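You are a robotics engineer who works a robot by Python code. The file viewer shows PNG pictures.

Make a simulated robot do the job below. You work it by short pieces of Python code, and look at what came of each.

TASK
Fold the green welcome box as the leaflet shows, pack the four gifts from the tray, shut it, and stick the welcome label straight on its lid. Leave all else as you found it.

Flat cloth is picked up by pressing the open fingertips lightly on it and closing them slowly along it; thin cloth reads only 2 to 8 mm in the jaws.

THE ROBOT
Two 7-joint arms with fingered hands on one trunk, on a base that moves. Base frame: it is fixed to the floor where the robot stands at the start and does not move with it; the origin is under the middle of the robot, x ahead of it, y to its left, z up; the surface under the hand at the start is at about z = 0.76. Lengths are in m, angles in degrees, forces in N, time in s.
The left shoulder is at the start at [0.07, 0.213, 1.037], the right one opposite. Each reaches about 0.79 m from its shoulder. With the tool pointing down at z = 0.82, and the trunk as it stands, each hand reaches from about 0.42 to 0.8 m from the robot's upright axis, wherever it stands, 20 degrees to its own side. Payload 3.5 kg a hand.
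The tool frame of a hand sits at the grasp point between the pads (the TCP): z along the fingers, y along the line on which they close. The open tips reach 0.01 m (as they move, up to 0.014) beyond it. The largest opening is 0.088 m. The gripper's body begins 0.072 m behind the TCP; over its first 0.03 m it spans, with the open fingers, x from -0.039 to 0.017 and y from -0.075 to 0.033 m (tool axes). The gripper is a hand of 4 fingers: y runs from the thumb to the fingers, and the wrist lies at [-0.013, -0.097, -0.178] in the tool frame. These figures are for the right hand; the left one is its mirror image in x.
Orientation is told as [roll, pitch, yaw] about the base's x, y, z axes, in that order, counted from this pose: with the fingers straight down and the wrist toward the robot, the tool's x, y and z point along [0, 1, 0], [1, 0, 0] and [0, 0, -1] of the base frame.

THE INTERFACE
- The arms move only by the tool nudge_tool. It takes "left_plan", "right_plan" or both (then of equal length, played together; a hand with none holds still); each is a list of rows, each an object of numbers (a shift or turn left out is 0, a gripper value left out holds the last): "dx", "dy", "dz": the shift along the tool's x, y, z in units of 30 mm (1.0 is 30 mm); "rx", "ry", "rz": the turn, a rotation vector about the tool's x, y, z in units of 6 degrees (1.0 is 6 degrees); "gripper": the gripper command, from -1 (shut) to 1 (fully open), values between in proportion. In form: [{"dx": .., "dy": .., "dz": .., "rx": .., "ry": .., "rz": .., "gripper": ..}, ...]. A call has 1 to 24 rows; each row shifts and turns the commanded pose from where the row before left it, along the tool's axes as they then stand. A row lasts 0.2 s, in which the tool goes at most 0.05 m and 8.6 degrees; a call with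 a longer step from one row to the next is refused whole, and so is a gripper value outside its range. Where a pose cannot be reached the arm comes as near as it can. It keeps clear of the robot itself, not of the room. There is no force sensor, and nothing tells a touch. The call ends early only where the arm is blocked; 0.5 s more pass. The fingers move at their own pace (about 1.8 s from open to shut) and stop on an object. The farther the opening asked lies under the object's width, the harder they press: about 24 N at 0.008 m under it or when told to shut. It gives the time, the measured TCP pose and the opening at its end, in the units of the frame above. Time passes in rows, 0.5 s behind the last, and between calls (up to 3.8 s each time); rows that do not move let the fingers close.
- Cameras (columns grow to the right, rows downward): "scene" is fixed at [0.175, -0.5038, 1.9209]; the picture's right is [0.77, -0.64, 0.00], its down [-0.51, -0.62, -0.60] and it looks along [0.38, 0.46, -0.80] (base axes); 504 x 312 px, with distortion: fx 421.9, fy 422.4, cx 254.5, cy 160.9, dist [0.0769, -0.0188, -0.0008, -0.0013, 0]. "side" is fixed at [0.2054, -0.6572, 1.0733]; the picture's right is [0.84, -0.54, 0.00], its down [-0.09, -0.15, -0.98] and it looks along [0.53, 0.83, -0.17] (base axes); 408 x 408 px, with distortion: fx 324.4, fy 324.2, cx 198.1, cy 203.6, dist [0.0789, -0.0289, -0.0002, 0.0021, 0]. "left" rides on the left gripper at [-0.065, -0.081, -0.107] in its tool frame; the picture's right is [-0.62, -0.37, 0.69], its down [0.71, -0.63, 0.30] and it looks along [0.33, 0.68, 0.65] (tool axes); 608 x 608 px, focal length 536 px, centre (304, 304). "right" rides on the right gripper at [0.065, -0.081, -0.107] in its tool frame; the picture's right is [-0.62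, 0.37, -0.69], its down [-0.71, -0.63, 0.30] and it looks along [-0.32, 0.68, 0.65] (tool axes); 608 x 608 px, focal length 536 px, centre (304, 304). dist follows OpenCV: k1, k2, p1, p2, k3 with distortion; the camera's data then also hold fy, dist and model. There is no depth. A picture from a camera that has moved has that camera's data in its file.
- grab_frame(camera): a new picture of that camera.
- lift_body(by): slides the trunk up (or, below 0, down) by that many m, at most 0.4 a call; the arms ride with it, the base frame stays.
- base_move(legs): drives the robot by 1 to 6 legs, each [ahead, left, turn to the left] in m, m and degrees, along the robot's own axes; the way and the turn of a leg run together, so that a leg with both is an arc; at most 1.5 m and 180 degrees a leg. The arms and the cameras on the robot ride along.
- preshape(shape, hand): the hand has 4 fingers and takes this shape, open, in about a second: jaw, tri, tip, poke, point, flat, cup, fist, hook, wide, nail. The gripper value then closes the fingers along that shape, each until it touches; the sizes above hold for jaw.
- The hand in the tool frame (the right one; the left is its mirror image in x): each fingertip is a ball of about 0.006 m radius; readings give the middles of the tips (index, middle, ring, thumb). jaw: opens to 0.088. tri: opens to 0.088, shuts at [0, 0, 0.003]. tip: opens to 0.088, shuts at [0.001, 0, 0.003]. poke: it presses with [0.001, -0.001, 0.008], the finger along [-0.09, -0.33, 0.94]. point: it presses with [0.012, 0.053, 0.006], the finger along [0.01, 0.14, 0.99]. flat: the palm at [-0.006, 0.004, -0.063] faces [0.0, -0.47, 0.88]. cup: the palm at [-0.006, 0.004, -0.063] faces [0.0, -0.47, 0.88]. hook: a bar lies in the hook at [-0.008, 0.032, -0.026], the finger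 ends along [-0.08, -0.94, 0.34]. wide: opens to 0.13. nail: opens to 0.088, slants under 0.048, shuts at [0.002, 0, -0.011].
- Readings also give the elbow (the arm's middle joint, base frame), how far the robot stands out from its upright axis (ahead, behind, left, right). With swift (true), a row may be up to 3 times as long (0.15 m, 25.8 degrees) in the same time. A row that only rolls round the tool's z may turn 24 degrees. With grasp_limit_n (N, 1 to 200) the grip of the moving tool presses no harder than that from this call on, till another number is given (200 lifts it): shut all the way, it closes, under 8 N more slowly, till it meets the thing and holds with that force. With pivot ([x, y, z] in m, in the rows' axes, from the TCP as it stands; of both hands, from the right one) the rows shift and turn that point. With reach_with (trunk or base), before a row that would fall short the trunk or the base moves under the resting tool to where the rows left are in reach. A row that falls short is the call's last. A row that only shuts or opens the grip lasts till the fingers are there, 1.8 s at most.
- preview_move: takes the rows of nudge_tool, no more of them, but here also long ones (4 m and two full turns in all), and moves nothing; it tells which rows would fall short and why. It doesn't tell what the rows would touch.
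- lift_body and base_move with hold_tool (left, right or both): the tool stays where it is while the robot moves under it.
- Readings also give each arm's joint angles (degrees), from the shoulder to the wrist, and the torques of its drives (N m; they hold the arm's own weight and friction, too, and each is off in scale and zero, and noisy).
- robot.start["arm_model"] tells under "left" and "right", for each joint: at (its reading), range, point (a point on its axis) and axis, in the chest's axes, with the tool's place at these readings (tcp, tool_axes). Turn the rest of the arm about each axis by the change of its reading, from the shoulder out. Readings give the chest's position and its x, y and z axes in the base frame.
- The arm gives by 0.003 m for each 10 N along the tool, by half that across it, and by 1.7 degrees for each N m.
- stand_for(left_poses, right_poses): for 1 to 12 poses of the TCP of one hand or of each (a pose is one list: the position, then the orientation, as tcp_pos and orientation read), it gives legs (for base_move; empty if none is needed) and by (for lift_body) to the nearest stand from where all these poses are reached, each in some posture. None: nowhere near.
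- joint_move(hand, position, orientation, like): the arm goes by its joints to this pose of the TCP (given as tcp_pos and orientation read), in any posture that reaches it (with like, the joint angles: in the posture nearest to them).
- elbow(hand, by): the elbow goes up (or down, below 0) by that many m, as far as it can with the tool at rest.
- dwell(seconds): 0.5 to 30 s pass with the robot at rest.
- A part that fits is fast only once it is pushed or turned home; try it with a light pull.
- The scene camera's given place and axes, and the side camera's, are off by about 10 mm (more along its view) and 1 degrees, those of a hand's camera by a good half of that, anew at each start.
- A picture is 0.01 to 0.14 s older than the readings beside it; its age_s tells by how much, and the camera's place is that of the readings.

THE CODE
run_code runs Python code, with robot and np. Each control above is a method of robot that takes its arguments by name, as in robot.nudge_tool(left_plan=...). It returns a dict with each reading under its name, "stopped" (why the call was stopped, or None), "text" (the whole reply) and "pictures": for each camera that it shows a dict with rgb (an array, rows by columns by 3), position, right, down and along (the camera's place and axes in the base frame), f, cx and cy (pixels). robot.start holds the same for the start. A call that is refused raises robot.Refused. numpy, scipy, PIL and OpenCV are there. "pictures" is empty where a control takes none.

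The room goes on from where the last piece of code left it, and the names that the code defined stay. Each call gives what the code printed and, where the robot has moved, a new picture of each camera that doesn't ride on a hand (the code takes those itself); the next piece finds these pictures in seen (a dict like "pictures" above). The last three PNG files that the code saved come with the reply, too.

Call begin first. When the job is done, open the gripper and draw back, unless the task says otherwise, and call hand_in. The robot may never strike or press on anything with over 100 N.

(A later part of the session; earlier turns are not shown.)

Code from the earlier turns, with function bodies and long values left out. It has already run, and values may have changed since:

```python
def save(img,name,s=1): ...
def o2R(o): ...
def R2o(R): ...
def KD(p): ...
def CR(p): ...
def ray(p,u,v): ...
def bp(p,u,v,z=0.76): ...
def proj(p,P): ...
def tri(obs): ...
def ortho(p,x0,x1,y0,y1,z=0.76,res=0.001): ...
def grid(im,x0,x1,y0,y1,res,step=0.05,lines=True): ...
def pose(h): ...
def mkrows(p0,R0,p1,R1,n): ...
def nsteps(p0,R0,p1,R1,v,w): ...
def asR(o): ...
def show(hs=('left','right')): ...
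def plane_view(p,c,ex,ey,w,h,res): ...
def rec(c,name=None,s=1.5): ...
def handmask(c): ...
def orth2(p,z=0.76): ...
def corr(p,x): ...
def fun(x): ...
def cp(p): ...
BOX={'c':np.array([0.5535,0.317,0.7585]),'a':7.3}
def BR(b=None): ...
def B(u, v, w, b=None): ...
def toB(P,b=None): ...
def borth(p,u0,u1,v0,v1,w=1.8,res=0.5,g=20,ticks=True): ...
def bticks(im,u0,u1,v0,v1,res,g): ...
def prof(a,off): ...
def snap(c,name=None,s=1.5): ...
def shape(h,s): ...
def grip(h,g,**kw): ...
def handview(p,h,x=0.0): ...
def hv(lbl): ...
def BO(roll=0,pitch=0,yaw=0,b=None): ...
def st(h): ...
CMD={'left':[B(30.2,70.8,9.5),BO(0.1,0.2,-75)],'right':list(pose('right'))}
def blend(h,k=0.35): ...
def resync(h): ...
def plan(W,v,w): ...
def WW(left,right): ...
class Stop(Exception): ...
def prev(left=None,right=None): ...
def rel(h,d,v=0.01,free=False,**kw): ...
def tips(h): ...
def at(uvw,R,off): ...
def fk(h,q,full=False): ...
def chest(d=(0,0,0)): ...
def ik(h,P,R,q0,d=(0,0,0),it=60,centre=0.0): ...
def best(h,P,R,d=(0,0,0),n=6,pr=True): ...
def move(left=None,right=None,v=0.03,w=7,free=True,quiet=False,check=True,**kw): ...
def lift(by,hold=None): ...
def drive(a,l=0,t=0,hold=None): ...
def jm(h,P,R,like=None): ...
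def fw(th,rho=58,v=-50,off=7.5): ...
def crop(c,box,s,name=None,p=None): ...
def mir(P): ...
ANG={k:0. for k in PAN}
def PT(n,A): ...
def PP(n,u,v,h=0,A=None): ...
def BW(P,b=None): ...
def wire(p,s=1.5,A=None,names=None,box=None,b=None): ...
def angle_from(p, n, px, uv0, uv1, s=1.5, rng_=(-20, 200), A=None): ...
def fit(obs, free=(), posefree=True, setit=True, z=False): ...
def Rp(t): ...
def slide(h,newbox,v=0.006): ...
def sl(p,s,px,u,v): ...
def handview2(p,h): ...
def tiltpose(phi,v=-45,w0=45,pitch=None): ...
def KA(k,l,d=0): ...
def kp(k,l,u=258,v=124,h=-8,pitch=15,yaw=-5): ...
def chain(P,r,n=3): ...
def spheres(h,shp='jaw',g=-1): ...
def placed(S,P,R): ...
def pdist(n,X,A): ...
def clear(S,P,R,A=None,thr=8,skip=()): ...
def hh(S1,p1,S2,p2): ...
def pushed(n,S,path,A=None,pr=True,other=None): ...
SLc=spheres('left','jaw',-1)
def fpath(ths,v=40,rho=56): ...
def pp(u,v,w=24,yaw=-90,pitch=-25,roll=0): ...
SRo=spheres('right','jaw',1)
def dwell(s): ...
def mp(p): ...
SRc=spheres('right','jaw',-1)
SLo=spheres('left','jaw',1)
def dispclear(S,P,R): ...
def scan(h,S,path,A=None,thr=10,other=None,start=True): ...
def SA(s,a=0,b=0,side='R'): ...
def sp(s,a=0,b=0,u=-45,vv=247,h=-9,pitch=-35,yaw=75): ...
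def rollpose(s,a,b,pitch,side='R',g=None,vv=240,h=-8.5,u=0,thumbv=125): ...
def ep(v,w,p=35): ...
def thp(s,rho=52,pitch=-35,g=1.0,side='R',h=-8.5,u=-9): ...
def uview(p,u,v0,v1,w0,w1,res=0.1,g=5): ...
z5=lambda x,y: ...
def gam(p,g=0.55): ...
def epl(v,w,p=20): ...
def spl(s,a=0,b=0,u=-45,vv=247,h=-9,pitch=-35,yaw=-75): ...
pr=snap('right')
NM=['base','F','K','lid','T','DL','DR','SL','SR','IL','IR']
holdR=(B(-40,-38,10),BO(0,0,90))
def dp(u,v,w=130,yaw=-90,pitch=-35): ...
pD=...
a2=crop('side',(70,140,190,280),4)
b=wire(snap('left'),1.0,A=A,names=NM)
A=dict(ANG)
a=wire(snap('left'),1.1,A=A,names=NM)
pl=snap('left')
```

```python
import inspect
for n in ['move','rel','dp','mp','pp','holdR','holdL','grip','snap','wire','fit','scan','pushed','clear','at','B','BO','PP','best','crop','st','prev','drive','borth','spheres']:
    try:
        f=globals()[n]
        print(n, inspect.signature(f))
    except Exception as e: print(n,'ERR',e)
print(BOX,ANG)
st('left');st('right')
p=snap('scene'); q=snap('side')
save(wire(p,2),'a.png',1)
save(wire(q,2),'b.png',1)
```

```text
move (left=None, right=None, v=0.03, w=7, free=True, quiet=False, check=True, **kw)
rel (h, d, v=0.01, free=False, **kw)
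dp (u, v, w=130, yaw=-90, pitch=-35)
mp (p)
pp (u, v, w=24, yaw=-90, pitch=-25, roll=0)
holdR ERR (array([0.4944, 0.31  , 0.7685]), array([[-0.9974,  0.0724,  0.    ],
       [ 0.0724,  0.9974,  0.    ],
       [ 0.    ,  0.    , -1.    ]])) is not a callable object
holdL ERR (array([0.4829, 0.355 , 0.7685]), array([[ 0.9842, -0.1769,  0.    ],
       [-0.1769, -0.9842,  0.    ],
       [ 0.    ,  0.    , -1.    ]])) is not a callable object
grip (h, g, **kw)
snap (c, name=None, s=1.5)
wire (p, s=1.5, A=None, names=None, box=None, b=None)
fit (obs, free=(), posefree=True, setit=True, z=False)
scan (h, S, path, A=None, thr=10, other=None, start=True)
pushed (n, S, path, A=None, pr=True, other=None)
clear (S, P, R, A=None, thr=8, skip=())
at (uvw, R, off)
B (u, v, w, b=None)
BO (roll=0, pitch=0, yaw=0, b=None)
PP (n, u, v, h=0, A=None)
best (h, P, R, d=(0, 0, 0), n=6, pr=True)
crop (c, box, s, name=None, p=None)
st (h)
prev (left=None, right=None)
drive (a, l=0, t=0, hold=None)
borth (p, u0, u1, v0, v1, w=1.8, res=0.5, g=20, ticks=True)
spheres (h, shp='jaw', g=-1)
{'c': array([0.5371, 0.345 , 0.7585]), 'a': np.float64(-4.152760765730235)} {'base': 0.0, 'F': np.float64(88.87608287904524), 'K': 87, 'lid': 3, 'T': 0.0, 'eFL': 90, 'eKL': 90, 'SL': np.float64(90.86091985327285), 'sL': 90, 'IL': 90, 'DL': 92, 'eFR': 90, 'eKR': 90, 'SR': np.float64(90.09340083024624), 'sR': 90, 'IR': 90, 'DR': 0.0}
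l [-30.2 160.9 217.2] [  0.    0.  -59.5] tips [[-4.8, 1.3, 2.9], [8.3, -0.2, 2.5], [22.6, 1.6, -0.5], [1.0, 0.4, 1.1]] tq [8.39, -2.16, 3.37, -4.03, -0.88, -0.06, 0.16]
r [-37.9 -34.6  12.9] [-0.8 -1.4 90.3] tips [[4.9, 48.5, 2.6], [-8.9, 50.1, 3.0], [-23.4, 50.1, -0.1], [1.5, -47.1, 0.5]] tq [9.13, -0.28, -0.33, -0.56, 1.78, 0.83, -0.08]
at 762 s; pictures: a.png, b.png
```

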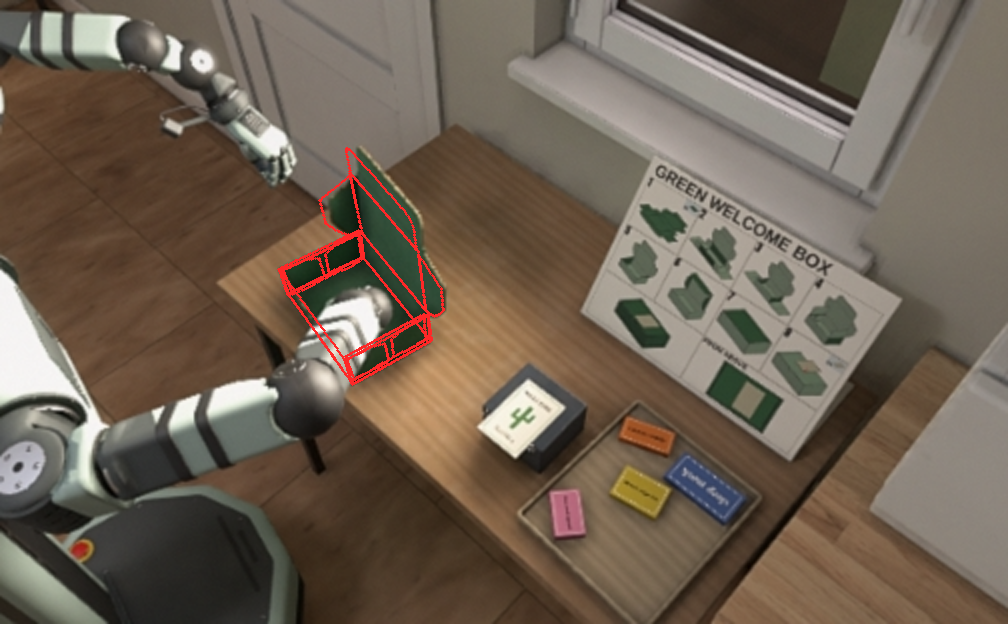

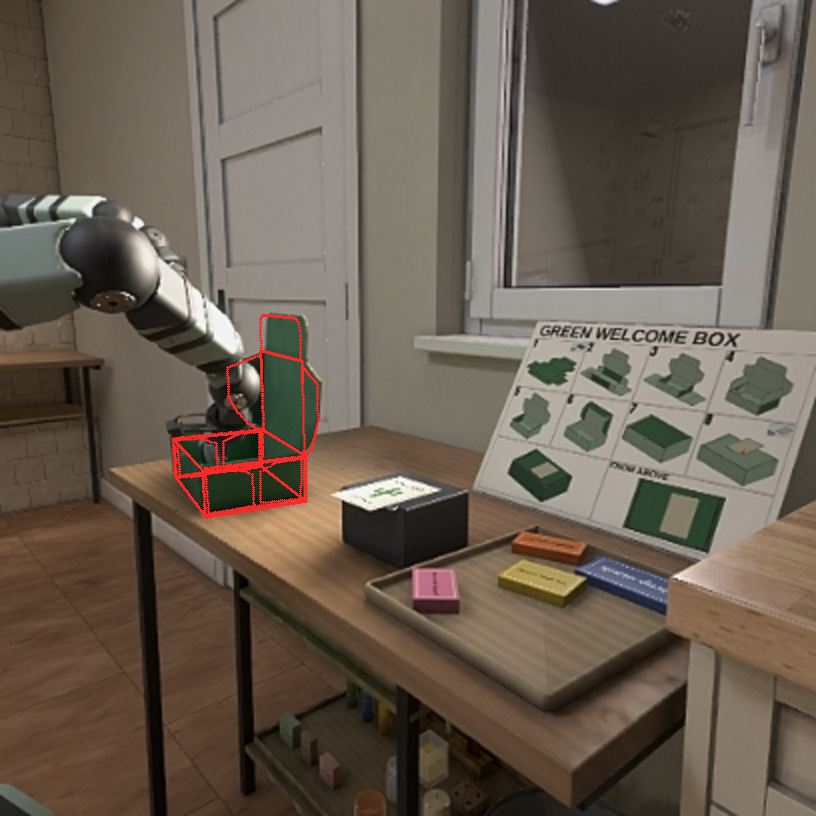

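```python
rel('right',[0,0,22],v=0.006,free=True)
rel('right',[0,0,110],v=0.02,free=True)
ANG.update(K=86,lid=1,DL=95)
for u,v,yw in [(-40,38,-90),(-45,30,-90),(-42,20,-80),(-40,10,-75),(-35,20,-70),(-30,20,-60)]:
    print(u,v,yw,clear(SLo,B(u,v,11),BO(0,0,yw),thr=25))
p=snap('right','a.png',1.5)
save(wire(p,1.5),'b.png',1)
```

```text
r [-39.  -36.4  22.1] [ 0.1  0.3 90.2] err [ 1.   1.6 -0.9] 0.2deg gap 0.0793 tq [22.24, 0.66, 4.27, -2.0, -1.2]
r [-40.5 -37.7 131.5] [ 0.   0.2 90.2] err [-0.8 -0.2 -1.2] 0.1deg gap 0.0793 tq [21.31, 0.02, 4.38, -3.31, -1.18]
-40 38 -90 ['base/mid -0', 'F/thumb 15', 'eFL/thumb 16', 'SL/thumb 20', 'IL/thumb 13', 'DL/collar 16', 'table/mid 2']
-45 30 -90 ['base/mid -0', 'F/thumb 10', 'eFL/thumb 24', 'IL/thumb 21', 'DL/collar 21', 'table/mid 2']
-42 20 -80 ['base/mid -0', 'F/thumb 9', 'table/mid 2']
-40 10 -75 ['base/mid -0', 'F/thumb 9', 'table/mid 2']
-35 20 -70 ['base/mid -0', 'F/thumb 12', 'table/mid 2']
-30 20 -60 ['base/mid -0', 'F/thumb 12', 'table/mid 2']
at 768 s; pictures: scene, side, a.png, b.png
```

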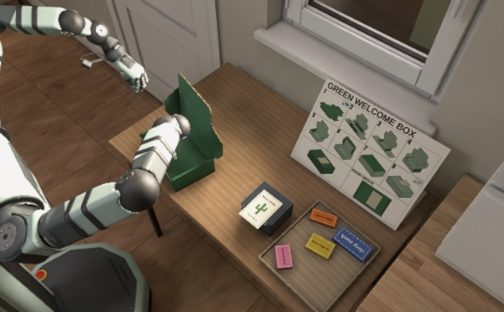

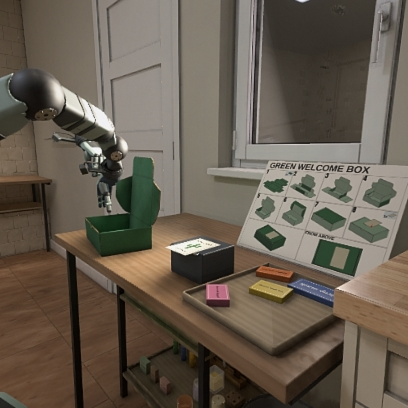

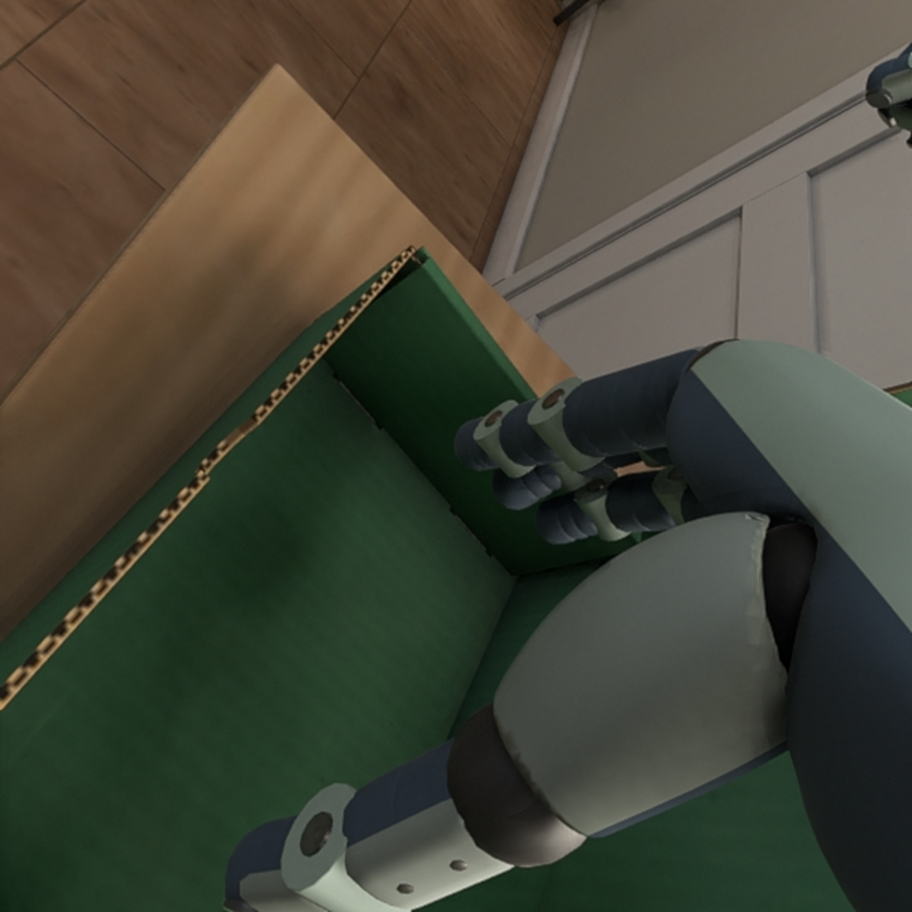

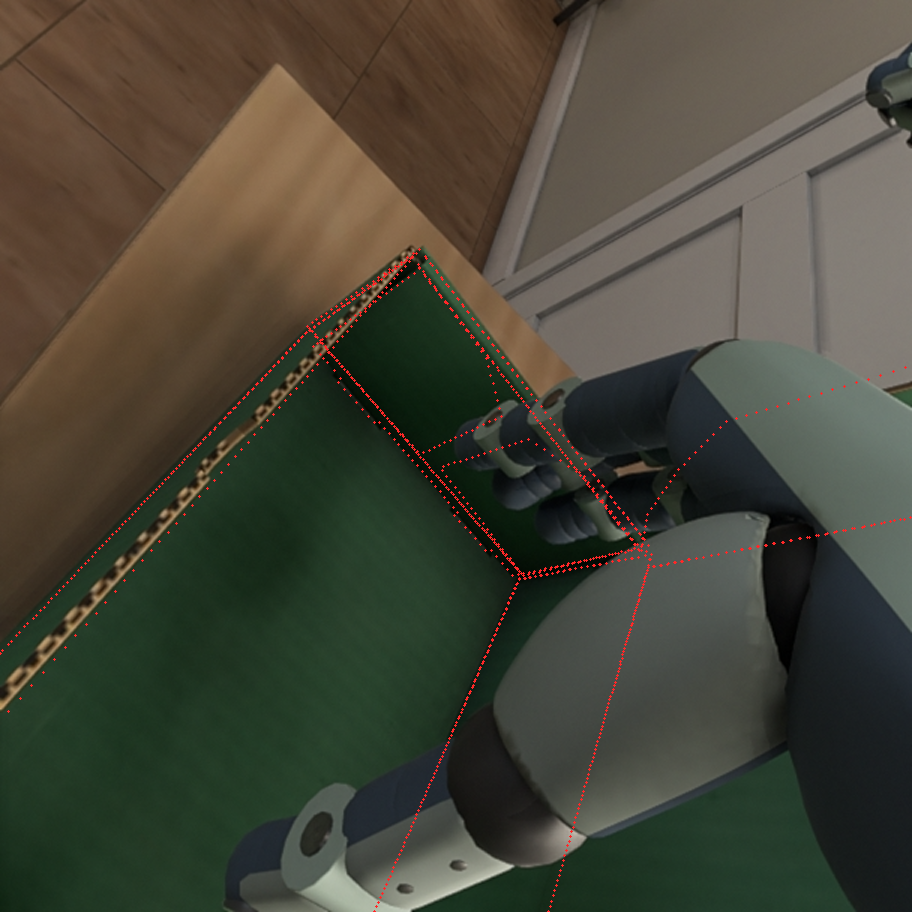

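```python
pathL=[dp(20,215,140,-75,-25), dp(112,205,135,-80), dp(112,153,130,-80), dp(80,153,130,-80), dp(52,148,130,-82), dp(30,134,130,-86), dp(18,112,130), dp(22,93,130), dp(27,81,130)]
pathR=[mp(p) for p in pathL]
pre=[(B(-45,-120,160),BO(0,0,80)),(B(-20,-200,160),BO(0,-10,75))]
scan('right',SRo,pre+pathR[:1])
hL=(B(-42,36,11),BO(0,0,-90))
pushed('DR',SRc,pathR,other=(SLo,hL))
for p in pathR: print(toB(p[0]).round(),dispclear(SRc,*p))
print(prev(right=pre+pathR))
```

```text
scan {}
[  20. -215.  140.] DR 0 by ring at [ 245. -214.] d55 [] (208, 'index', 'ring')
[ 112. -205.  135.] DR 0 by index at [ 209. -199.] d35 [] (230, 'index', 'ring')
[ 112. -153.  130.] DR 0 by palm at [ 272. -169.] d11 [] (191, 'index', 'palm')
[  80. -153.  130.] DR 20 by index at [ 257. -164.] d0 [] (173, 'index', 'ring')
[  52. -148.  130.] DR 51 by index at [ 201. -155.] d0 [] (156, 'index', 'ring')
[  30. -134.  130.] DR 73 by index at [ 200. -166.] d0 [] (138, 'index', 'palm')
[  18. -112.  130.] DR 98 by ring at [ 214. -146.] d1 [] (116, 'index', 'palm')
[ 22. -93. 130.] DR 125 by ring at [ 214. -145.] d1 [] (100, 'index', 'palm')
[ 27. -81. 130.] DR 141 by ring at [ 214. -147.] d0 [] (92, 'index', 'palm')
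[  20. -215.  140.] 95
[ 112. -205.  135.] 77
[ 112. -153.  130.] 80
[  80. -153.  130.] 85
[  52. -148.  130.] 92
[  30. -134.  130.] 96
[  18. -112.  130.] 97
[ 22. -93. 130.] 101
[ 27. -81. 130.] 104
every row is in reach
right fingertips at the last pose, as now bent (base frame): [[0.557, 0.304, 0.914], [0.571, 0.304, 0.915], [0.584, 0.302, 0.918], [0.556, 0.222, 0.86]]
every row is in reach
right fingertips at the last pose, as now bent (base frame): [[0.557, 0.304, 0.914], [0.571, 0.304, 0.915], [0.584, 0.302, 0.918], [0.556, 0.222, 0.86]]
at 770 s; pictures: scene, side
```

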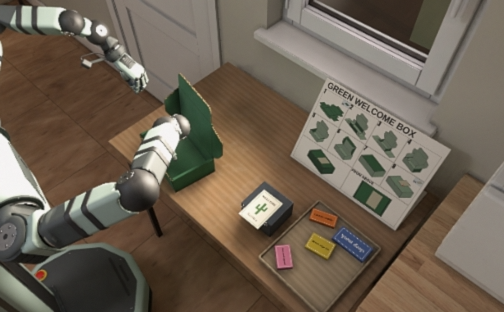

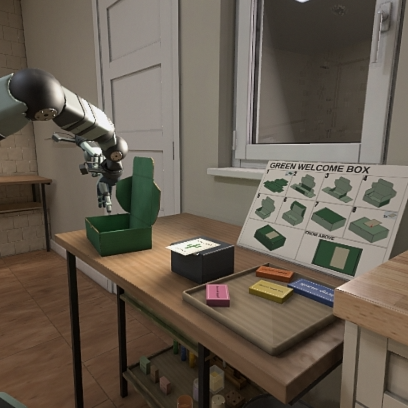

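```python
move(right=pre,v=0.03)
grip('right',-1)
p=snap('left')
save(wire(gam(p,0.7) if False else p,1.5),'a.png',1)
p2=snap('right')
save(wire(p2,1.5),'b.png',1)
```

```text
r [ -19.5 -200.8  156.3] [  0.2 -10.1  75. ] err [ 0.5 -0.8 -3.7] 0.2deg gap 0.079 tq [17.91, -2.43, 4.97, -2.53, -1.44]
at 780 s; pictures: scene, side, a.png, b.png
```

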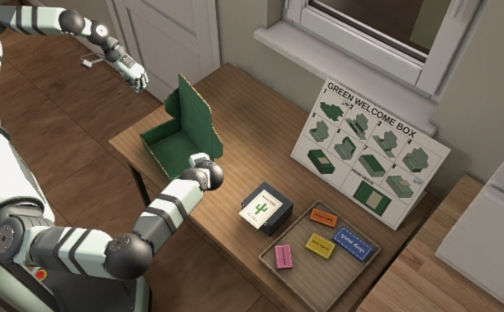

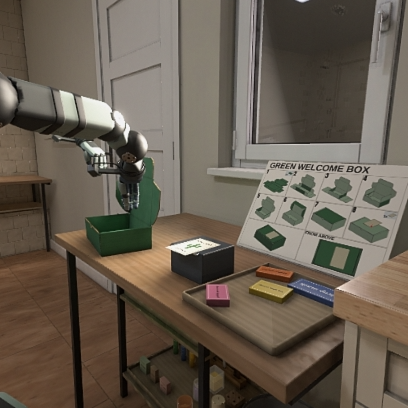

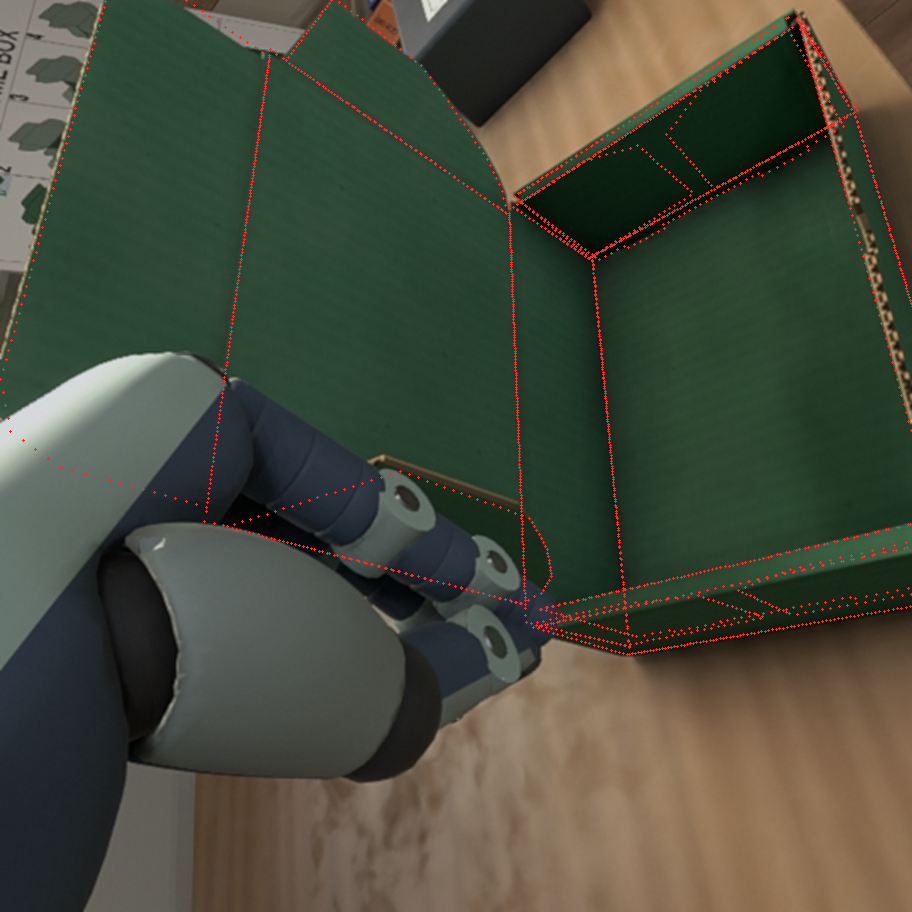

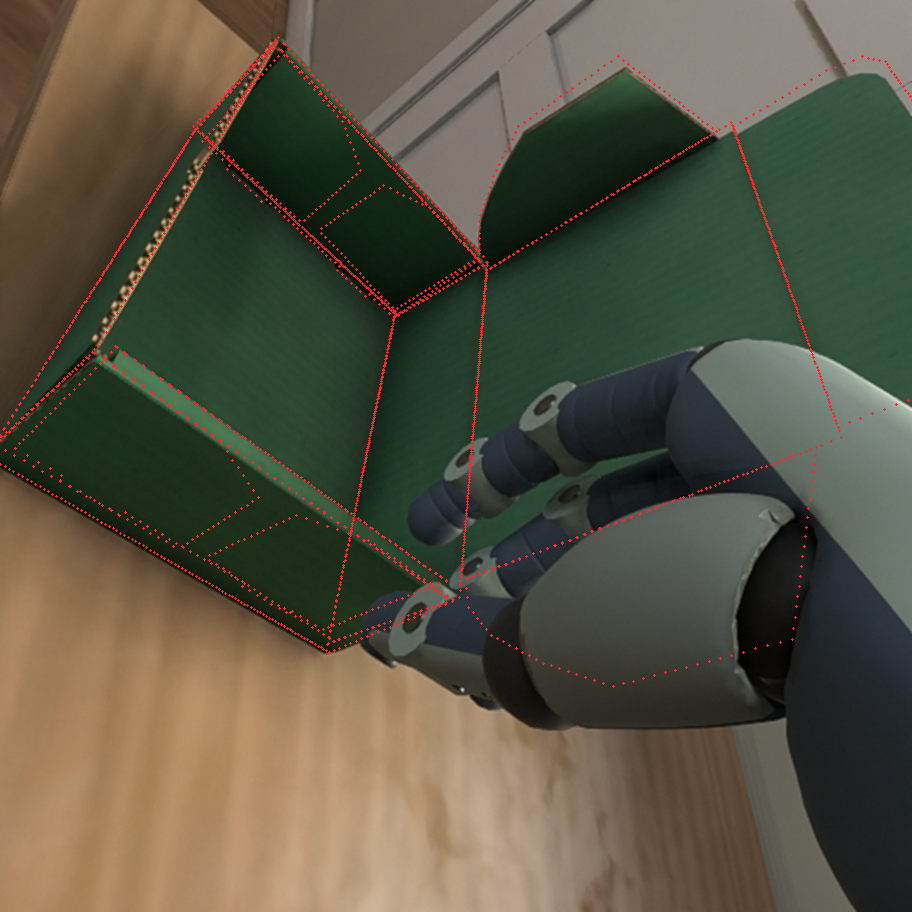

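```python
fit([(p,1.5,(383,459),'DL',(261,164.5)),(p2,1.5,(627,68),'DL',(261,164.5,1)),(p2,1.5,(718,138),'DL',(281,104.5,1)),(p2,1.5,(790,112),'T',(288.5,100,1),(332,100,1)),(p,1.5,(60,170),'T',(351.5,80,1),(351.5,-80,1))],free=['DL','lid','T'],posefree=False,setit=False)
ANG['DL']=100;ANG['lid']=0
grip('left',1)
path=[(B(-60,120,200),BO(0,0,-75)),(B(-48,36,140),BO(0,0,-90)),(B(-42,36,30),BO(0,0,-90))]
scan('left',SLo,path,thr=15,other=(SRc,CMD['right']))
print(tips('right'))
```

```text
shift(box frame) [0. 0. 0.] a -4.2 {'DL': np.float64(99.5), 'lid': np.float64(-0.8), 'T': np.float64(-13.1)} res [ 1.7 -0.3  0.  -0.5  1.6  0.9 -1.   3.4]
scan {'sL/thumb': (14.0, 2), 'IL/thumb': (14.0, 2)}
[[ -25.9 -203.6  155.9]
 [ -12.1 -207.   155.9]
 [   3.6 -203.7  156.6]
 [ -15.3 -184.7  166.4]]
at 786 s; pictures: scene, side
```

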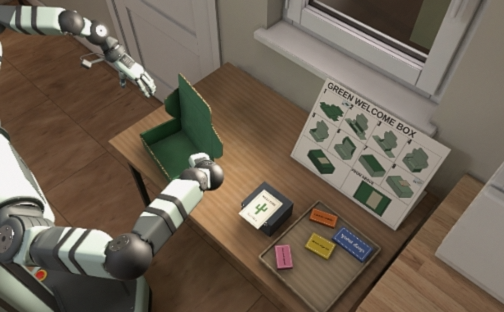

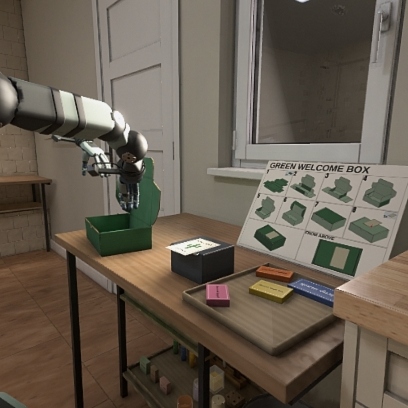

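```python
grip('right',-0.2);dwell(0.5);grip('right',-0.93);dwell(1);st('right')
move(left=path,v=0.025)
rel('left',[0,0,-34],v=0.005)
```

```text
r [ -19.4 -200.8  156.3] [  0.2 -10.1  75. ] tips [[4.9, 7.4, 3.1], [-9.0, 8.0, 3.5], [-23.8, 8.0, -0.1], [-0.1, -7.7, 3.8]] tq [18.39, -2.02, 4.77, -2.34, -1.3, -0.04, 0.08]
l [-43.2  34.2  28. ] [ -0.2   0.2 -90. ] err [-1.2 -1.8 -2. ] 0.3deg gap 0.0819 tq [10.44, 1.83, 3.76, -2.11, -0.93]
l [-40.4  32.3  12.1] [  0.9  -1.8 -90.1] err [ 2.  -3.1 16.8] 2.1deg gap 0.0806 tq [1.89, -0.88, -3.05, 0.47, 2.15]
at 799 s; pictures: scene, side
```

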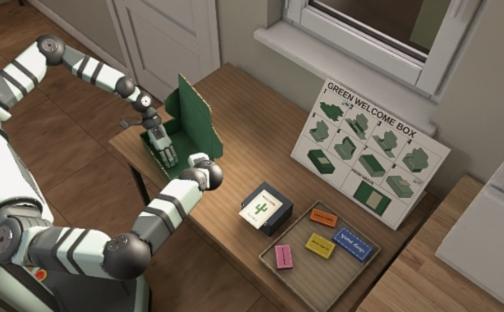

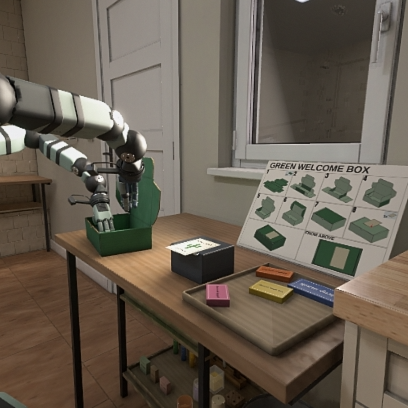

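```python
move(right=pathR[:3],v=0.02)
move(right=pathR[3:6],v=0.008,free=False)
p=snap('right','a.png',1.2)
```

```text
r [ 111.8 -152.8  131.7] [ -0.4 -34.9  80.3] err [-0.2  0.2  1.7] 0.3deg gap 0.0024 tq [24.94, 0.92, 3.64, -1.95, -1.42]
r [  31.5 -135.7  131.8] [ -0.2 -35.   85.7] err [ 1.5 -1.7  1.8] 0.5deg gap 0.0022 tq [22.24, -0.19, 4.85, -0.34, -1.53]
at 808 s; pictures: scene, side, a.png
```

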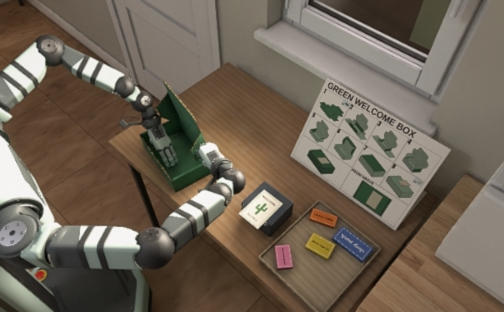

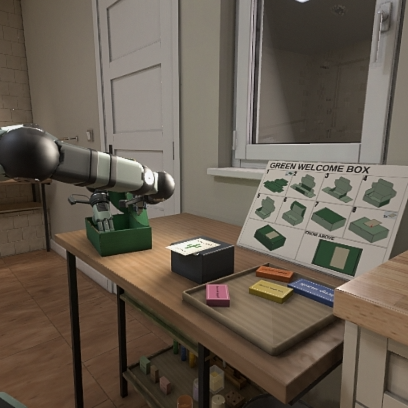

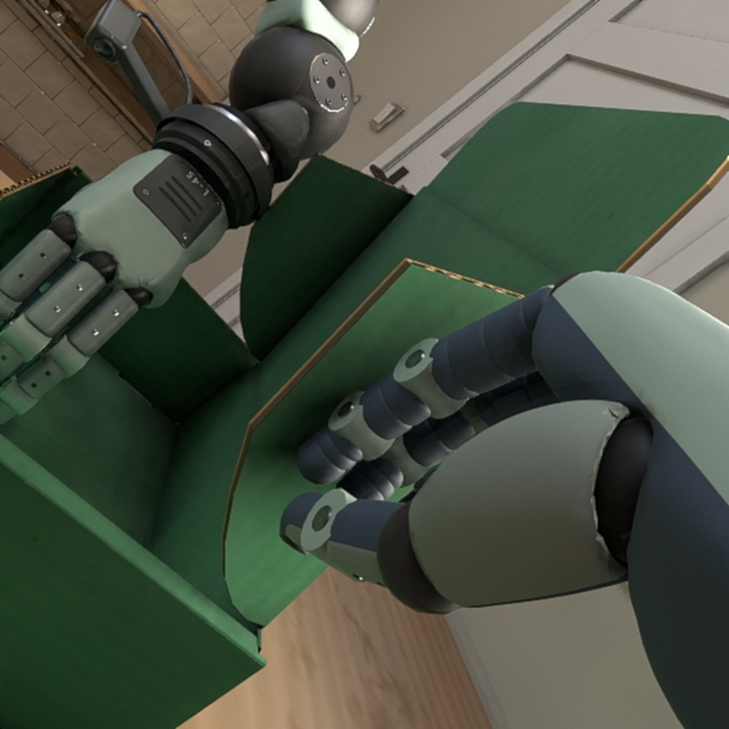

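```python
A0=dict(ANG);ANG.update(DR=55,lid=10,K=90)
fit([(p,1.2,(407,259),'DR',(261,-164.5)),(p,1.2,(250,425),'DR',(207,-164.5)),(p,1.2,(319,154),'DL',(261,164.5,1)),(p,1.2,(414,195),'DL',(281,104.5,1)),(p,1.2,(259,362),'DL',(146.5,104.5,1))],free=['DR','lid','K','DL'],posefree=False)
save(wire(p,1.5),'a.png',1)
print(clear(SLo,*pose('left'),thr=30))
```

```text
shift(box frame) [0. 0. 0.] a -4.2 {'DR': np.float64(69.3), 'lid': np.float64(6.7), 'K': np.float64(92.1), 'DL': np.float64(105.1)} res [ 1.2 -1.3 -2.9  1.3  0.4 -0.5  1.9  1.6  1.3  0.9]
['base/thumb 0', 'F/thumb 13', 'eFL/thumb 20', 'SL/thumb 23', 'sL/collar 30', 'IL/thumb 17', 'DL/collar -1', 'table/thumb 2']
at 808 s; pictures: a.png
```

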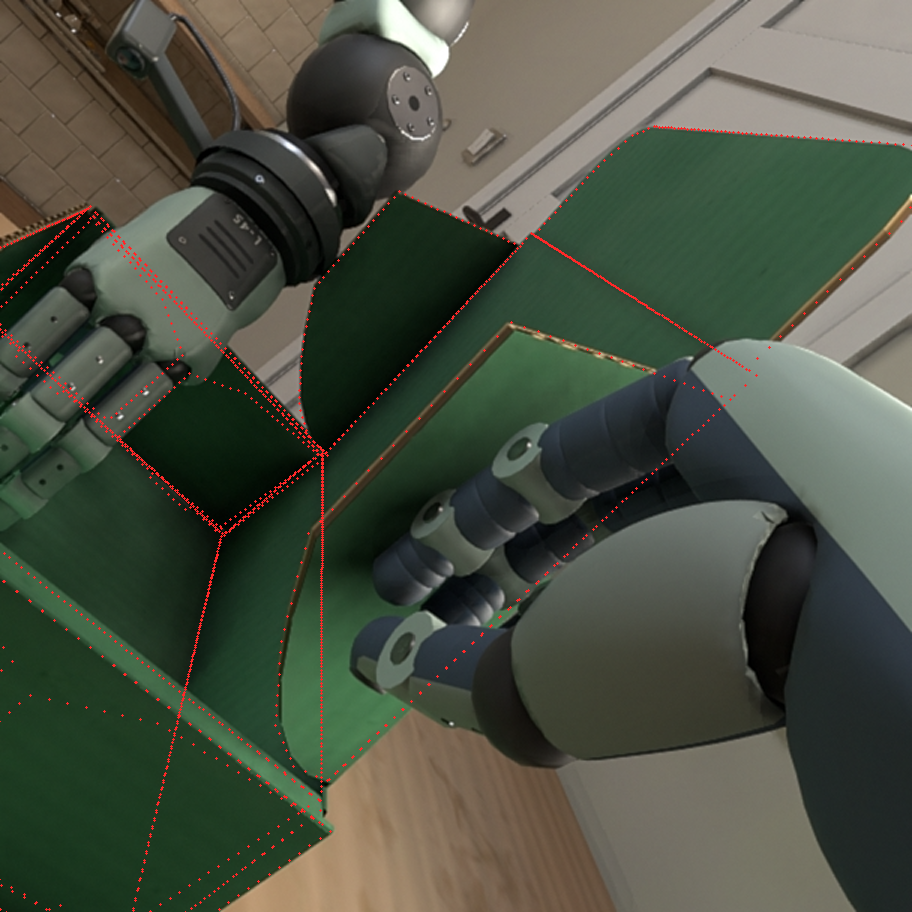

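```python
move(right=pathR[6:8]+[mp(dp(25,86,130))],v=0.008,free=False)
dwell(1.5)
p=snap('right','a.png',1.2)
move(right=[pathR[7],pathR[6],mp(dp(10,150,135))],v=0.012,free=False)
move(right=[mp(dp(-20,190,170,-75,-15))],v=0.02)
dwell(1)
p2=snap('right')
ANG.update(DR=95,lid=0,K=86,DL=100)
save(wire(p2,1.5),'b.png',1)
```

```text
r [ 25.8 -87.4 132.6] [  0.  -35.4  89.7] err [ 0.8 -1.4  2.6] 0.5deg gap 0.002 tq [23.21, -0.05, 4.84, -0.84, -1.83]
r [   8.7 -149.6  136.4] [ -0.  -35.3  89.8] err [-1.3  0.4  1.4] 0.4deg gap 0.002 tq [21.4, -0.41, 4.79, -1.87, -1.36]
r [ -20.3 -190.   169.9] [ -0.1 -15.1  74.8] err [-0.3  0.  -0.1] 0.3deg gap 0.002 tq [18.99, -2.52, 4.93, -2.43, -1.34]
at 818 s; pictures: scene, side, a.png, b.png
```

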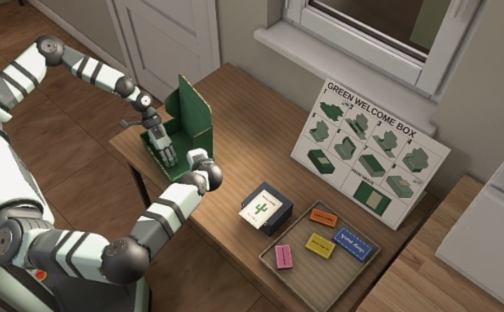

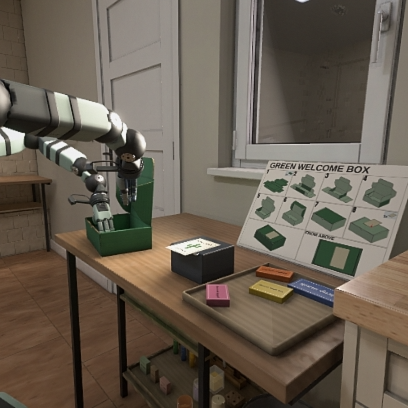

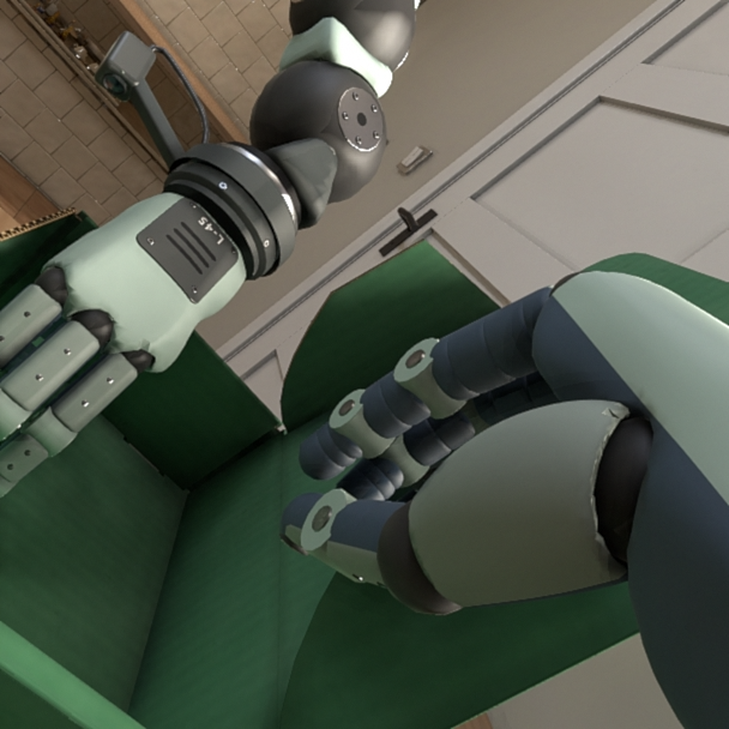

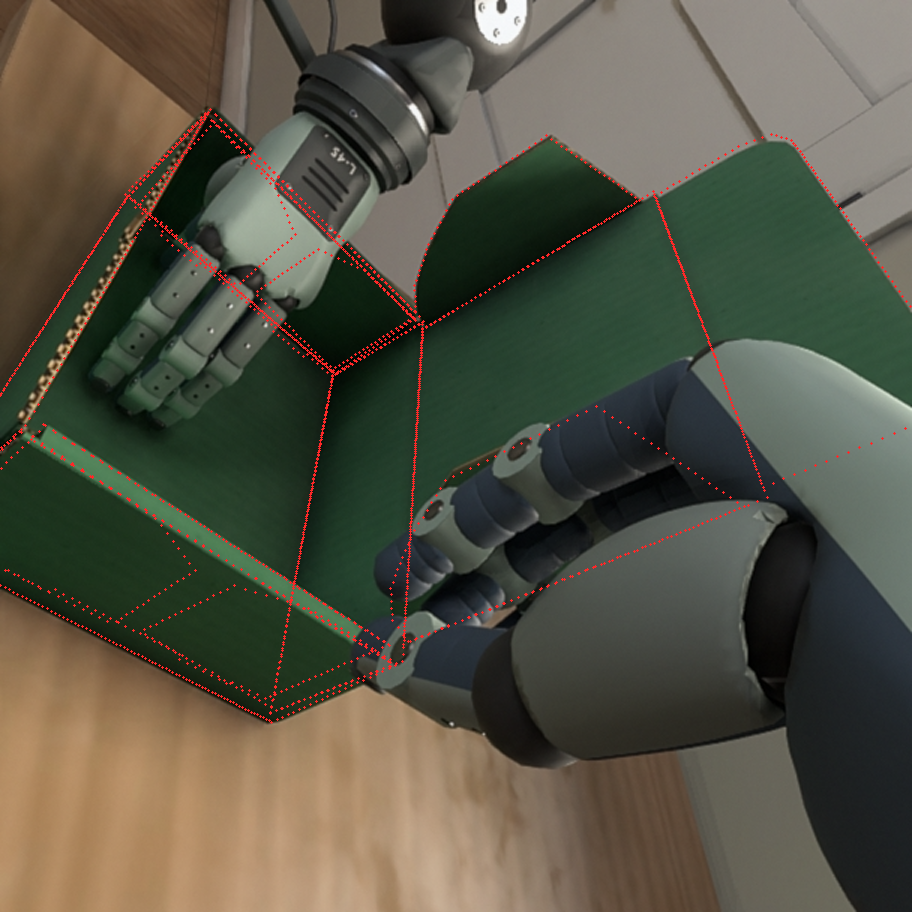

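```python
ANG['DR']=96
gT=-0.78
ST_=spheres('right','jaw',gT)
print(ST_['thumb'][-1],ST_['index'][-1])
def tk(th,T,v=-40,s=9,n=7.9,K=87,yaw=0):
    A=dict(ANG,K=K,lid=0,T=T)
    c=PP('T',288.5+s,v,n,A)
    R=BO(0,th,yaw)
    return at(c,R,ST_['thumb'][-1][:3]/1000),A
for th,T in [(3,0),(-12,0),(-25,11),(-40,26),(-55,41),(-70,56),(-85,71),(-95,81)]:
    (P,R),A=tk(th,T)
    X=placed(ST_,P,R)
    print(th,T,toB(P).round(),{k:round(pdist('T',v,A).min()) for k,v in X.items()},clear(ST_,P,R,A,thr=15,skip=('T',)),hh(ST_,(P,R),SLo,pose('left')))
appr=[(B(-20,-150,300),BO(0,-5,40)),(B(40,-60,315),BO(0,0,5)),(tk(3,0)[0][0]+[0,0,0.08],BO(0,3,0))]
scan('right',ST_,appr,thr=20,other=(SLo,pose('left')))
print(prev(right=appr+[tk(*a)[0] for a in [(3,0),(-12,0),(-25,11),(-40,26),(-55,41),(-70,56),(-85,71),(-95,81)]]))
```

```text
[  0.     -11.7143   3.       6.5   ] [5.     9.3429 3.6857 6.    ]
3 0 [ 90. -40. 226.] {'palm': 12, 'collar': 53, 'cam': 84, 'index': 6, 'mid': 6, 'ring': 6, 'thumb': 0} ['lid/thumb 4'] (137, 'cam', 'collar')
-12 0 [ 89. -40. 229.] {'palm': 11, 'collar': 64, 'cam': 97, 'index': 4, 'mid': 5, 'ring': 4, 'thumb': 0} ['lid/thumb 4'] (115, 'cam', 'collar')
-25 11 [ 86. -40. 230.] {'palm': 12, 'collar': 66, 'cam': 98, 'index': 3, 'mid': 5, 'ring': 4, 'thumb': 0} ['lid/thumb 4'] (95, 'cam', 'collar')
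-40 26 [ 82. -40. 230.] {'palm': 12, 'collar': 66, 'cam': 98, 'index': 3, 'mid': 5, 'ring': 4, 'thumb': 0} ['lid/thumb 4'] (75, 'cam', 'collar')
-55 41 [ 78. -40. 228.] {'palm': 12, 'collar': 66, 'cam': 98, 'index': 3, 'mid': 5, 'ring': 4, 'thumb': 0} ['lid/thumb 4'] (59, 'cam', 'collar')
-70 56 [ 75. -40. 226.] {'palm': 12, 'collar': 66, 'cam': 98, 'index': 3, 'mid': 5, 'ring': 4, 'thumb': 0} ['lid/thumb 4'] (36, 'cam', 'collar')
-85 71 [ 72. -40. 223.] {'palm': 12, 'collar': 66, 'cam': 98, 'index': 3, 'mid': 5, 'ring': 4, 'thumb': 0} ['lid/thumb 3'] (13, 'cam', 'palm')
-95 81 [ 71. -40. 220.] {'palm': 12, 'collar': 66, 'cam': 98, 'index': 3, 'mid': 5, 'ring': 4, 'thumb': 0} ['F/collar 1', 'lid/thumb 2'] (-14, 'cam', 'palm')
scan {'T/index': (18.0, 2)}
every row is in reach
right fingertips at the last pose, as now bent (base frame): [[0.609, 0.305, 0.989], [0.607, 0.291, 0.989], [0.603, 0.277, 0.989], [0.609, 0.3, 0.973]]
every row is in reach
right fingertips at the last pose, as now bent (base frame): [[0.609, 0.305, 0.989], [0.607, 0.291, 0.989], [0.603, 0.277, 0.989], [0.609, 0.3, 0.973]]
at 820 s; pictures: scene, side
```

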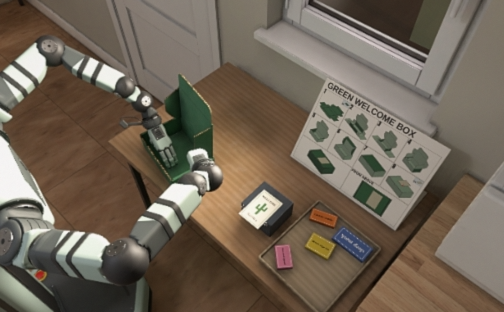

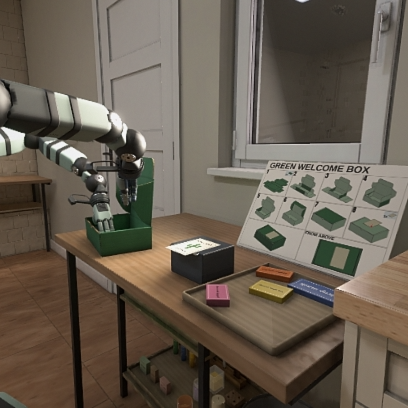

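```python
grip('right',-0.3)
move(right=[(B(-25,-190,250),BO(0,-10,60))]+appr,v=0.03)
p=snap('right');save(wire(p,1.5),'a.png',1)
q=snap('side');save(wire(q,3)[250:1000,200:800] if isinstance(wire(q,3),np.ndarray) else wire(q,3),'b.png',1)
```

```text
r [ 91.6 -39.4 306.7] [0.2 3.1 0.3] err [1.5 0.6 0.2] 0.3deg gap 0.0278 tq [21.78, 3.41, 1.16, -4.67, -0.79]
at 828 s; pictures: scene, side, a.png, b.png
```

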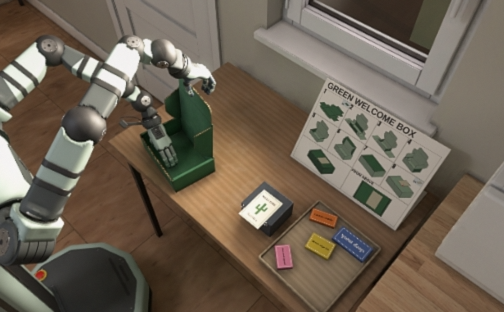

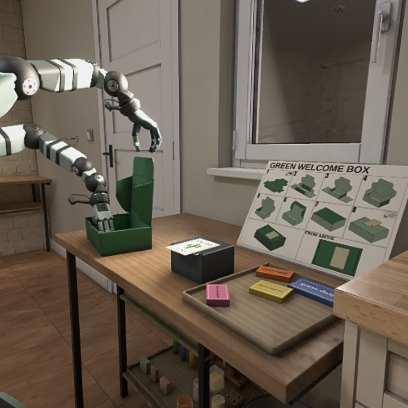

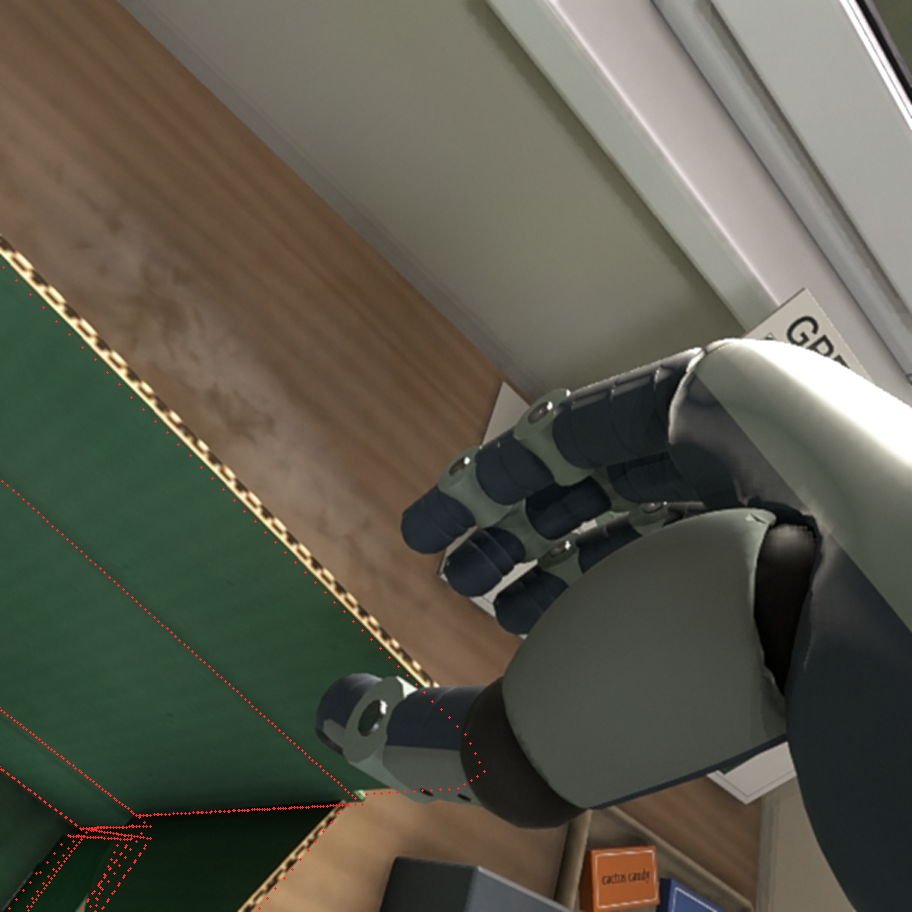

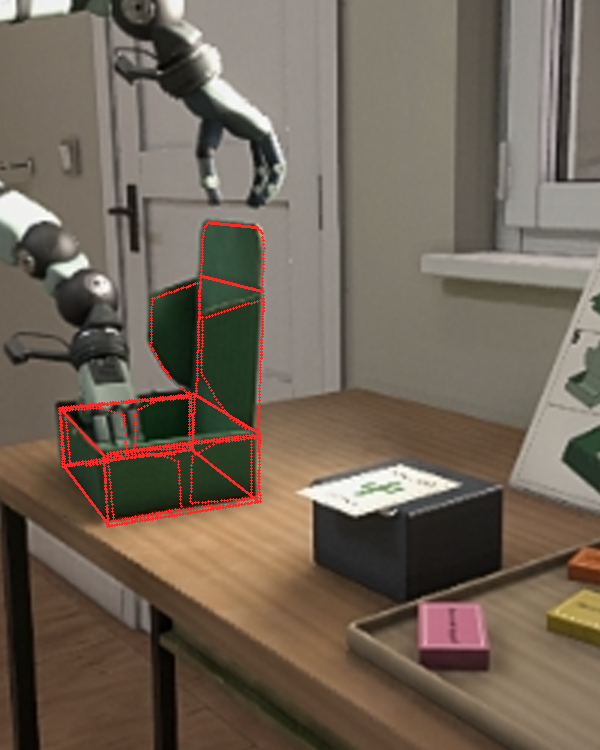

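```python
move(right=[(B(93,-40,275),BO(0,3,0)),(B(90,-40,225),BO(0,3,0))],v=0.01)
grip('right',-0.88);dwell(0.8);st('right')
p=snap('right');save(wire(p,1.5),'a.png',1)
crop('side',(90,110,200,270),5,'b.png')
```

```text
r [ 89.1 -41.7 227.6] [0.1 3.  0.3] err [-0.9 -1.7  2.6] 0.3deg gap 0.0278 tq [21.71, 2.16, 2.29, -4.81, -0.66]
r [ 89.1 -41.5 227.5] [0.1 3.  0.3] tips [[4.9, 9.1, 3.2], [-8.7, 8.4, 3.2], [-22.6, 9.5, 0.2], [-0.3, -10.3, 1.8]] tq [22.26, 2.45, 2.04, -4.52, -0.57, 0.36, 0.02]
at 836 s; pictures: scene, side, a.png, b.png
```

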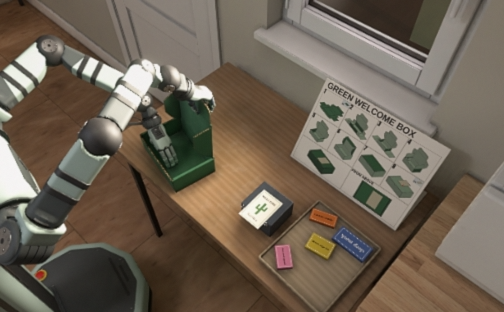

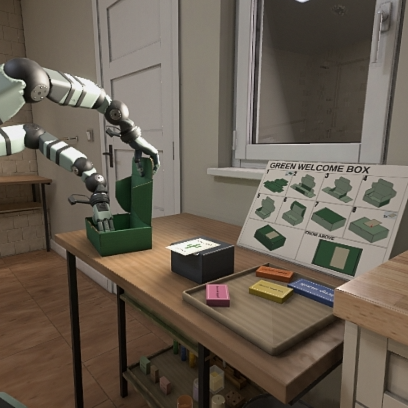

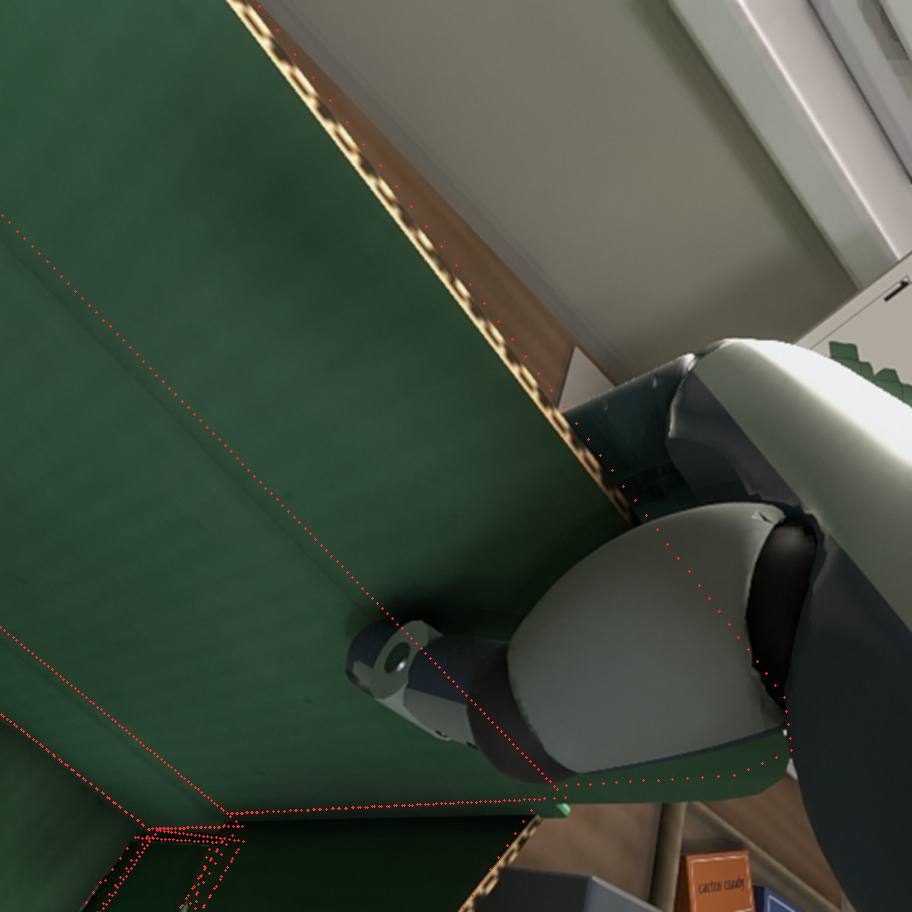

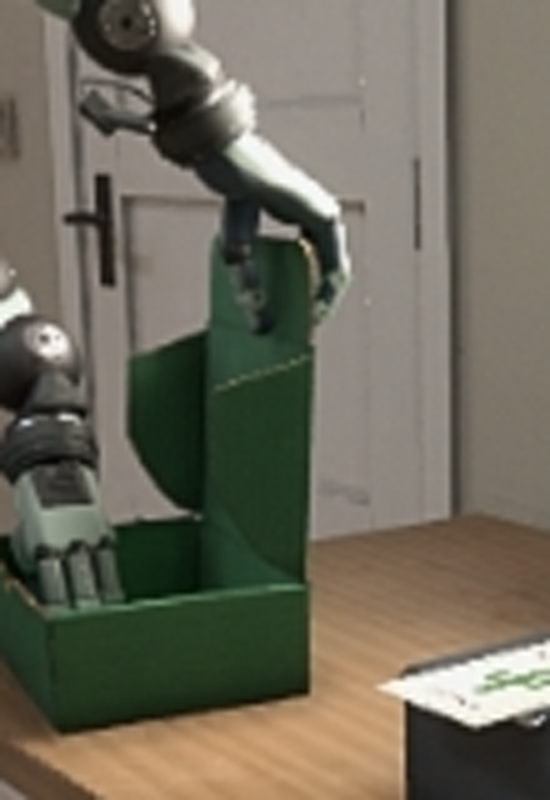

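```python
gT=-0.86;ST_=spheres('right','jaw',gT);print(ST_['thumb'][-1])
move(right=[tk(3,0,s=4)[0]],v=0.004,free=False)
move(right=[tk(*a,s=4)[0] for a in [(-15,0),(-30,8),(-45,23)]],v=0.01,w=3,free=False)
st('right')
p=snap('right');save(wire(p,1.5,A=tk(-45,23)[1]),'a.png',1)
crop('side',(90,110,200,270),5,'b.png')
```

```text
[  0.  -10.    3.    6.5]
r [ 88.7 -39.  224. ] [ 0.   2.9 -0.2] err [0.5 1.  2.4] 0.3deg gap 0.0072 tq [22.61, 2.97, 2.21, -4.13, -0.58]
r [ 81.3 -39.2 227. ] [  0.1 -44.4  -0.3] err [-0.6  0.8  2. ] 0.7deg gap 0.0053 tq [18.27, 1.87, 2.89, -3.46, 0.2]
r [ 81.3 -39.2 227. ] [  0.1 -44.4  -0.3] tips [[4.7, 8.4, 3.1], [-8.7, 8.4, 3.2], [-22.6, 9.5, 0.2], [-0.6, -9.4, 3.1]] tq [18.27, 1.87, 2.89, -3.46, 0.2, 0.8, -0.07]
at 844 s; pictures: scene, side, a.png, b.png
```

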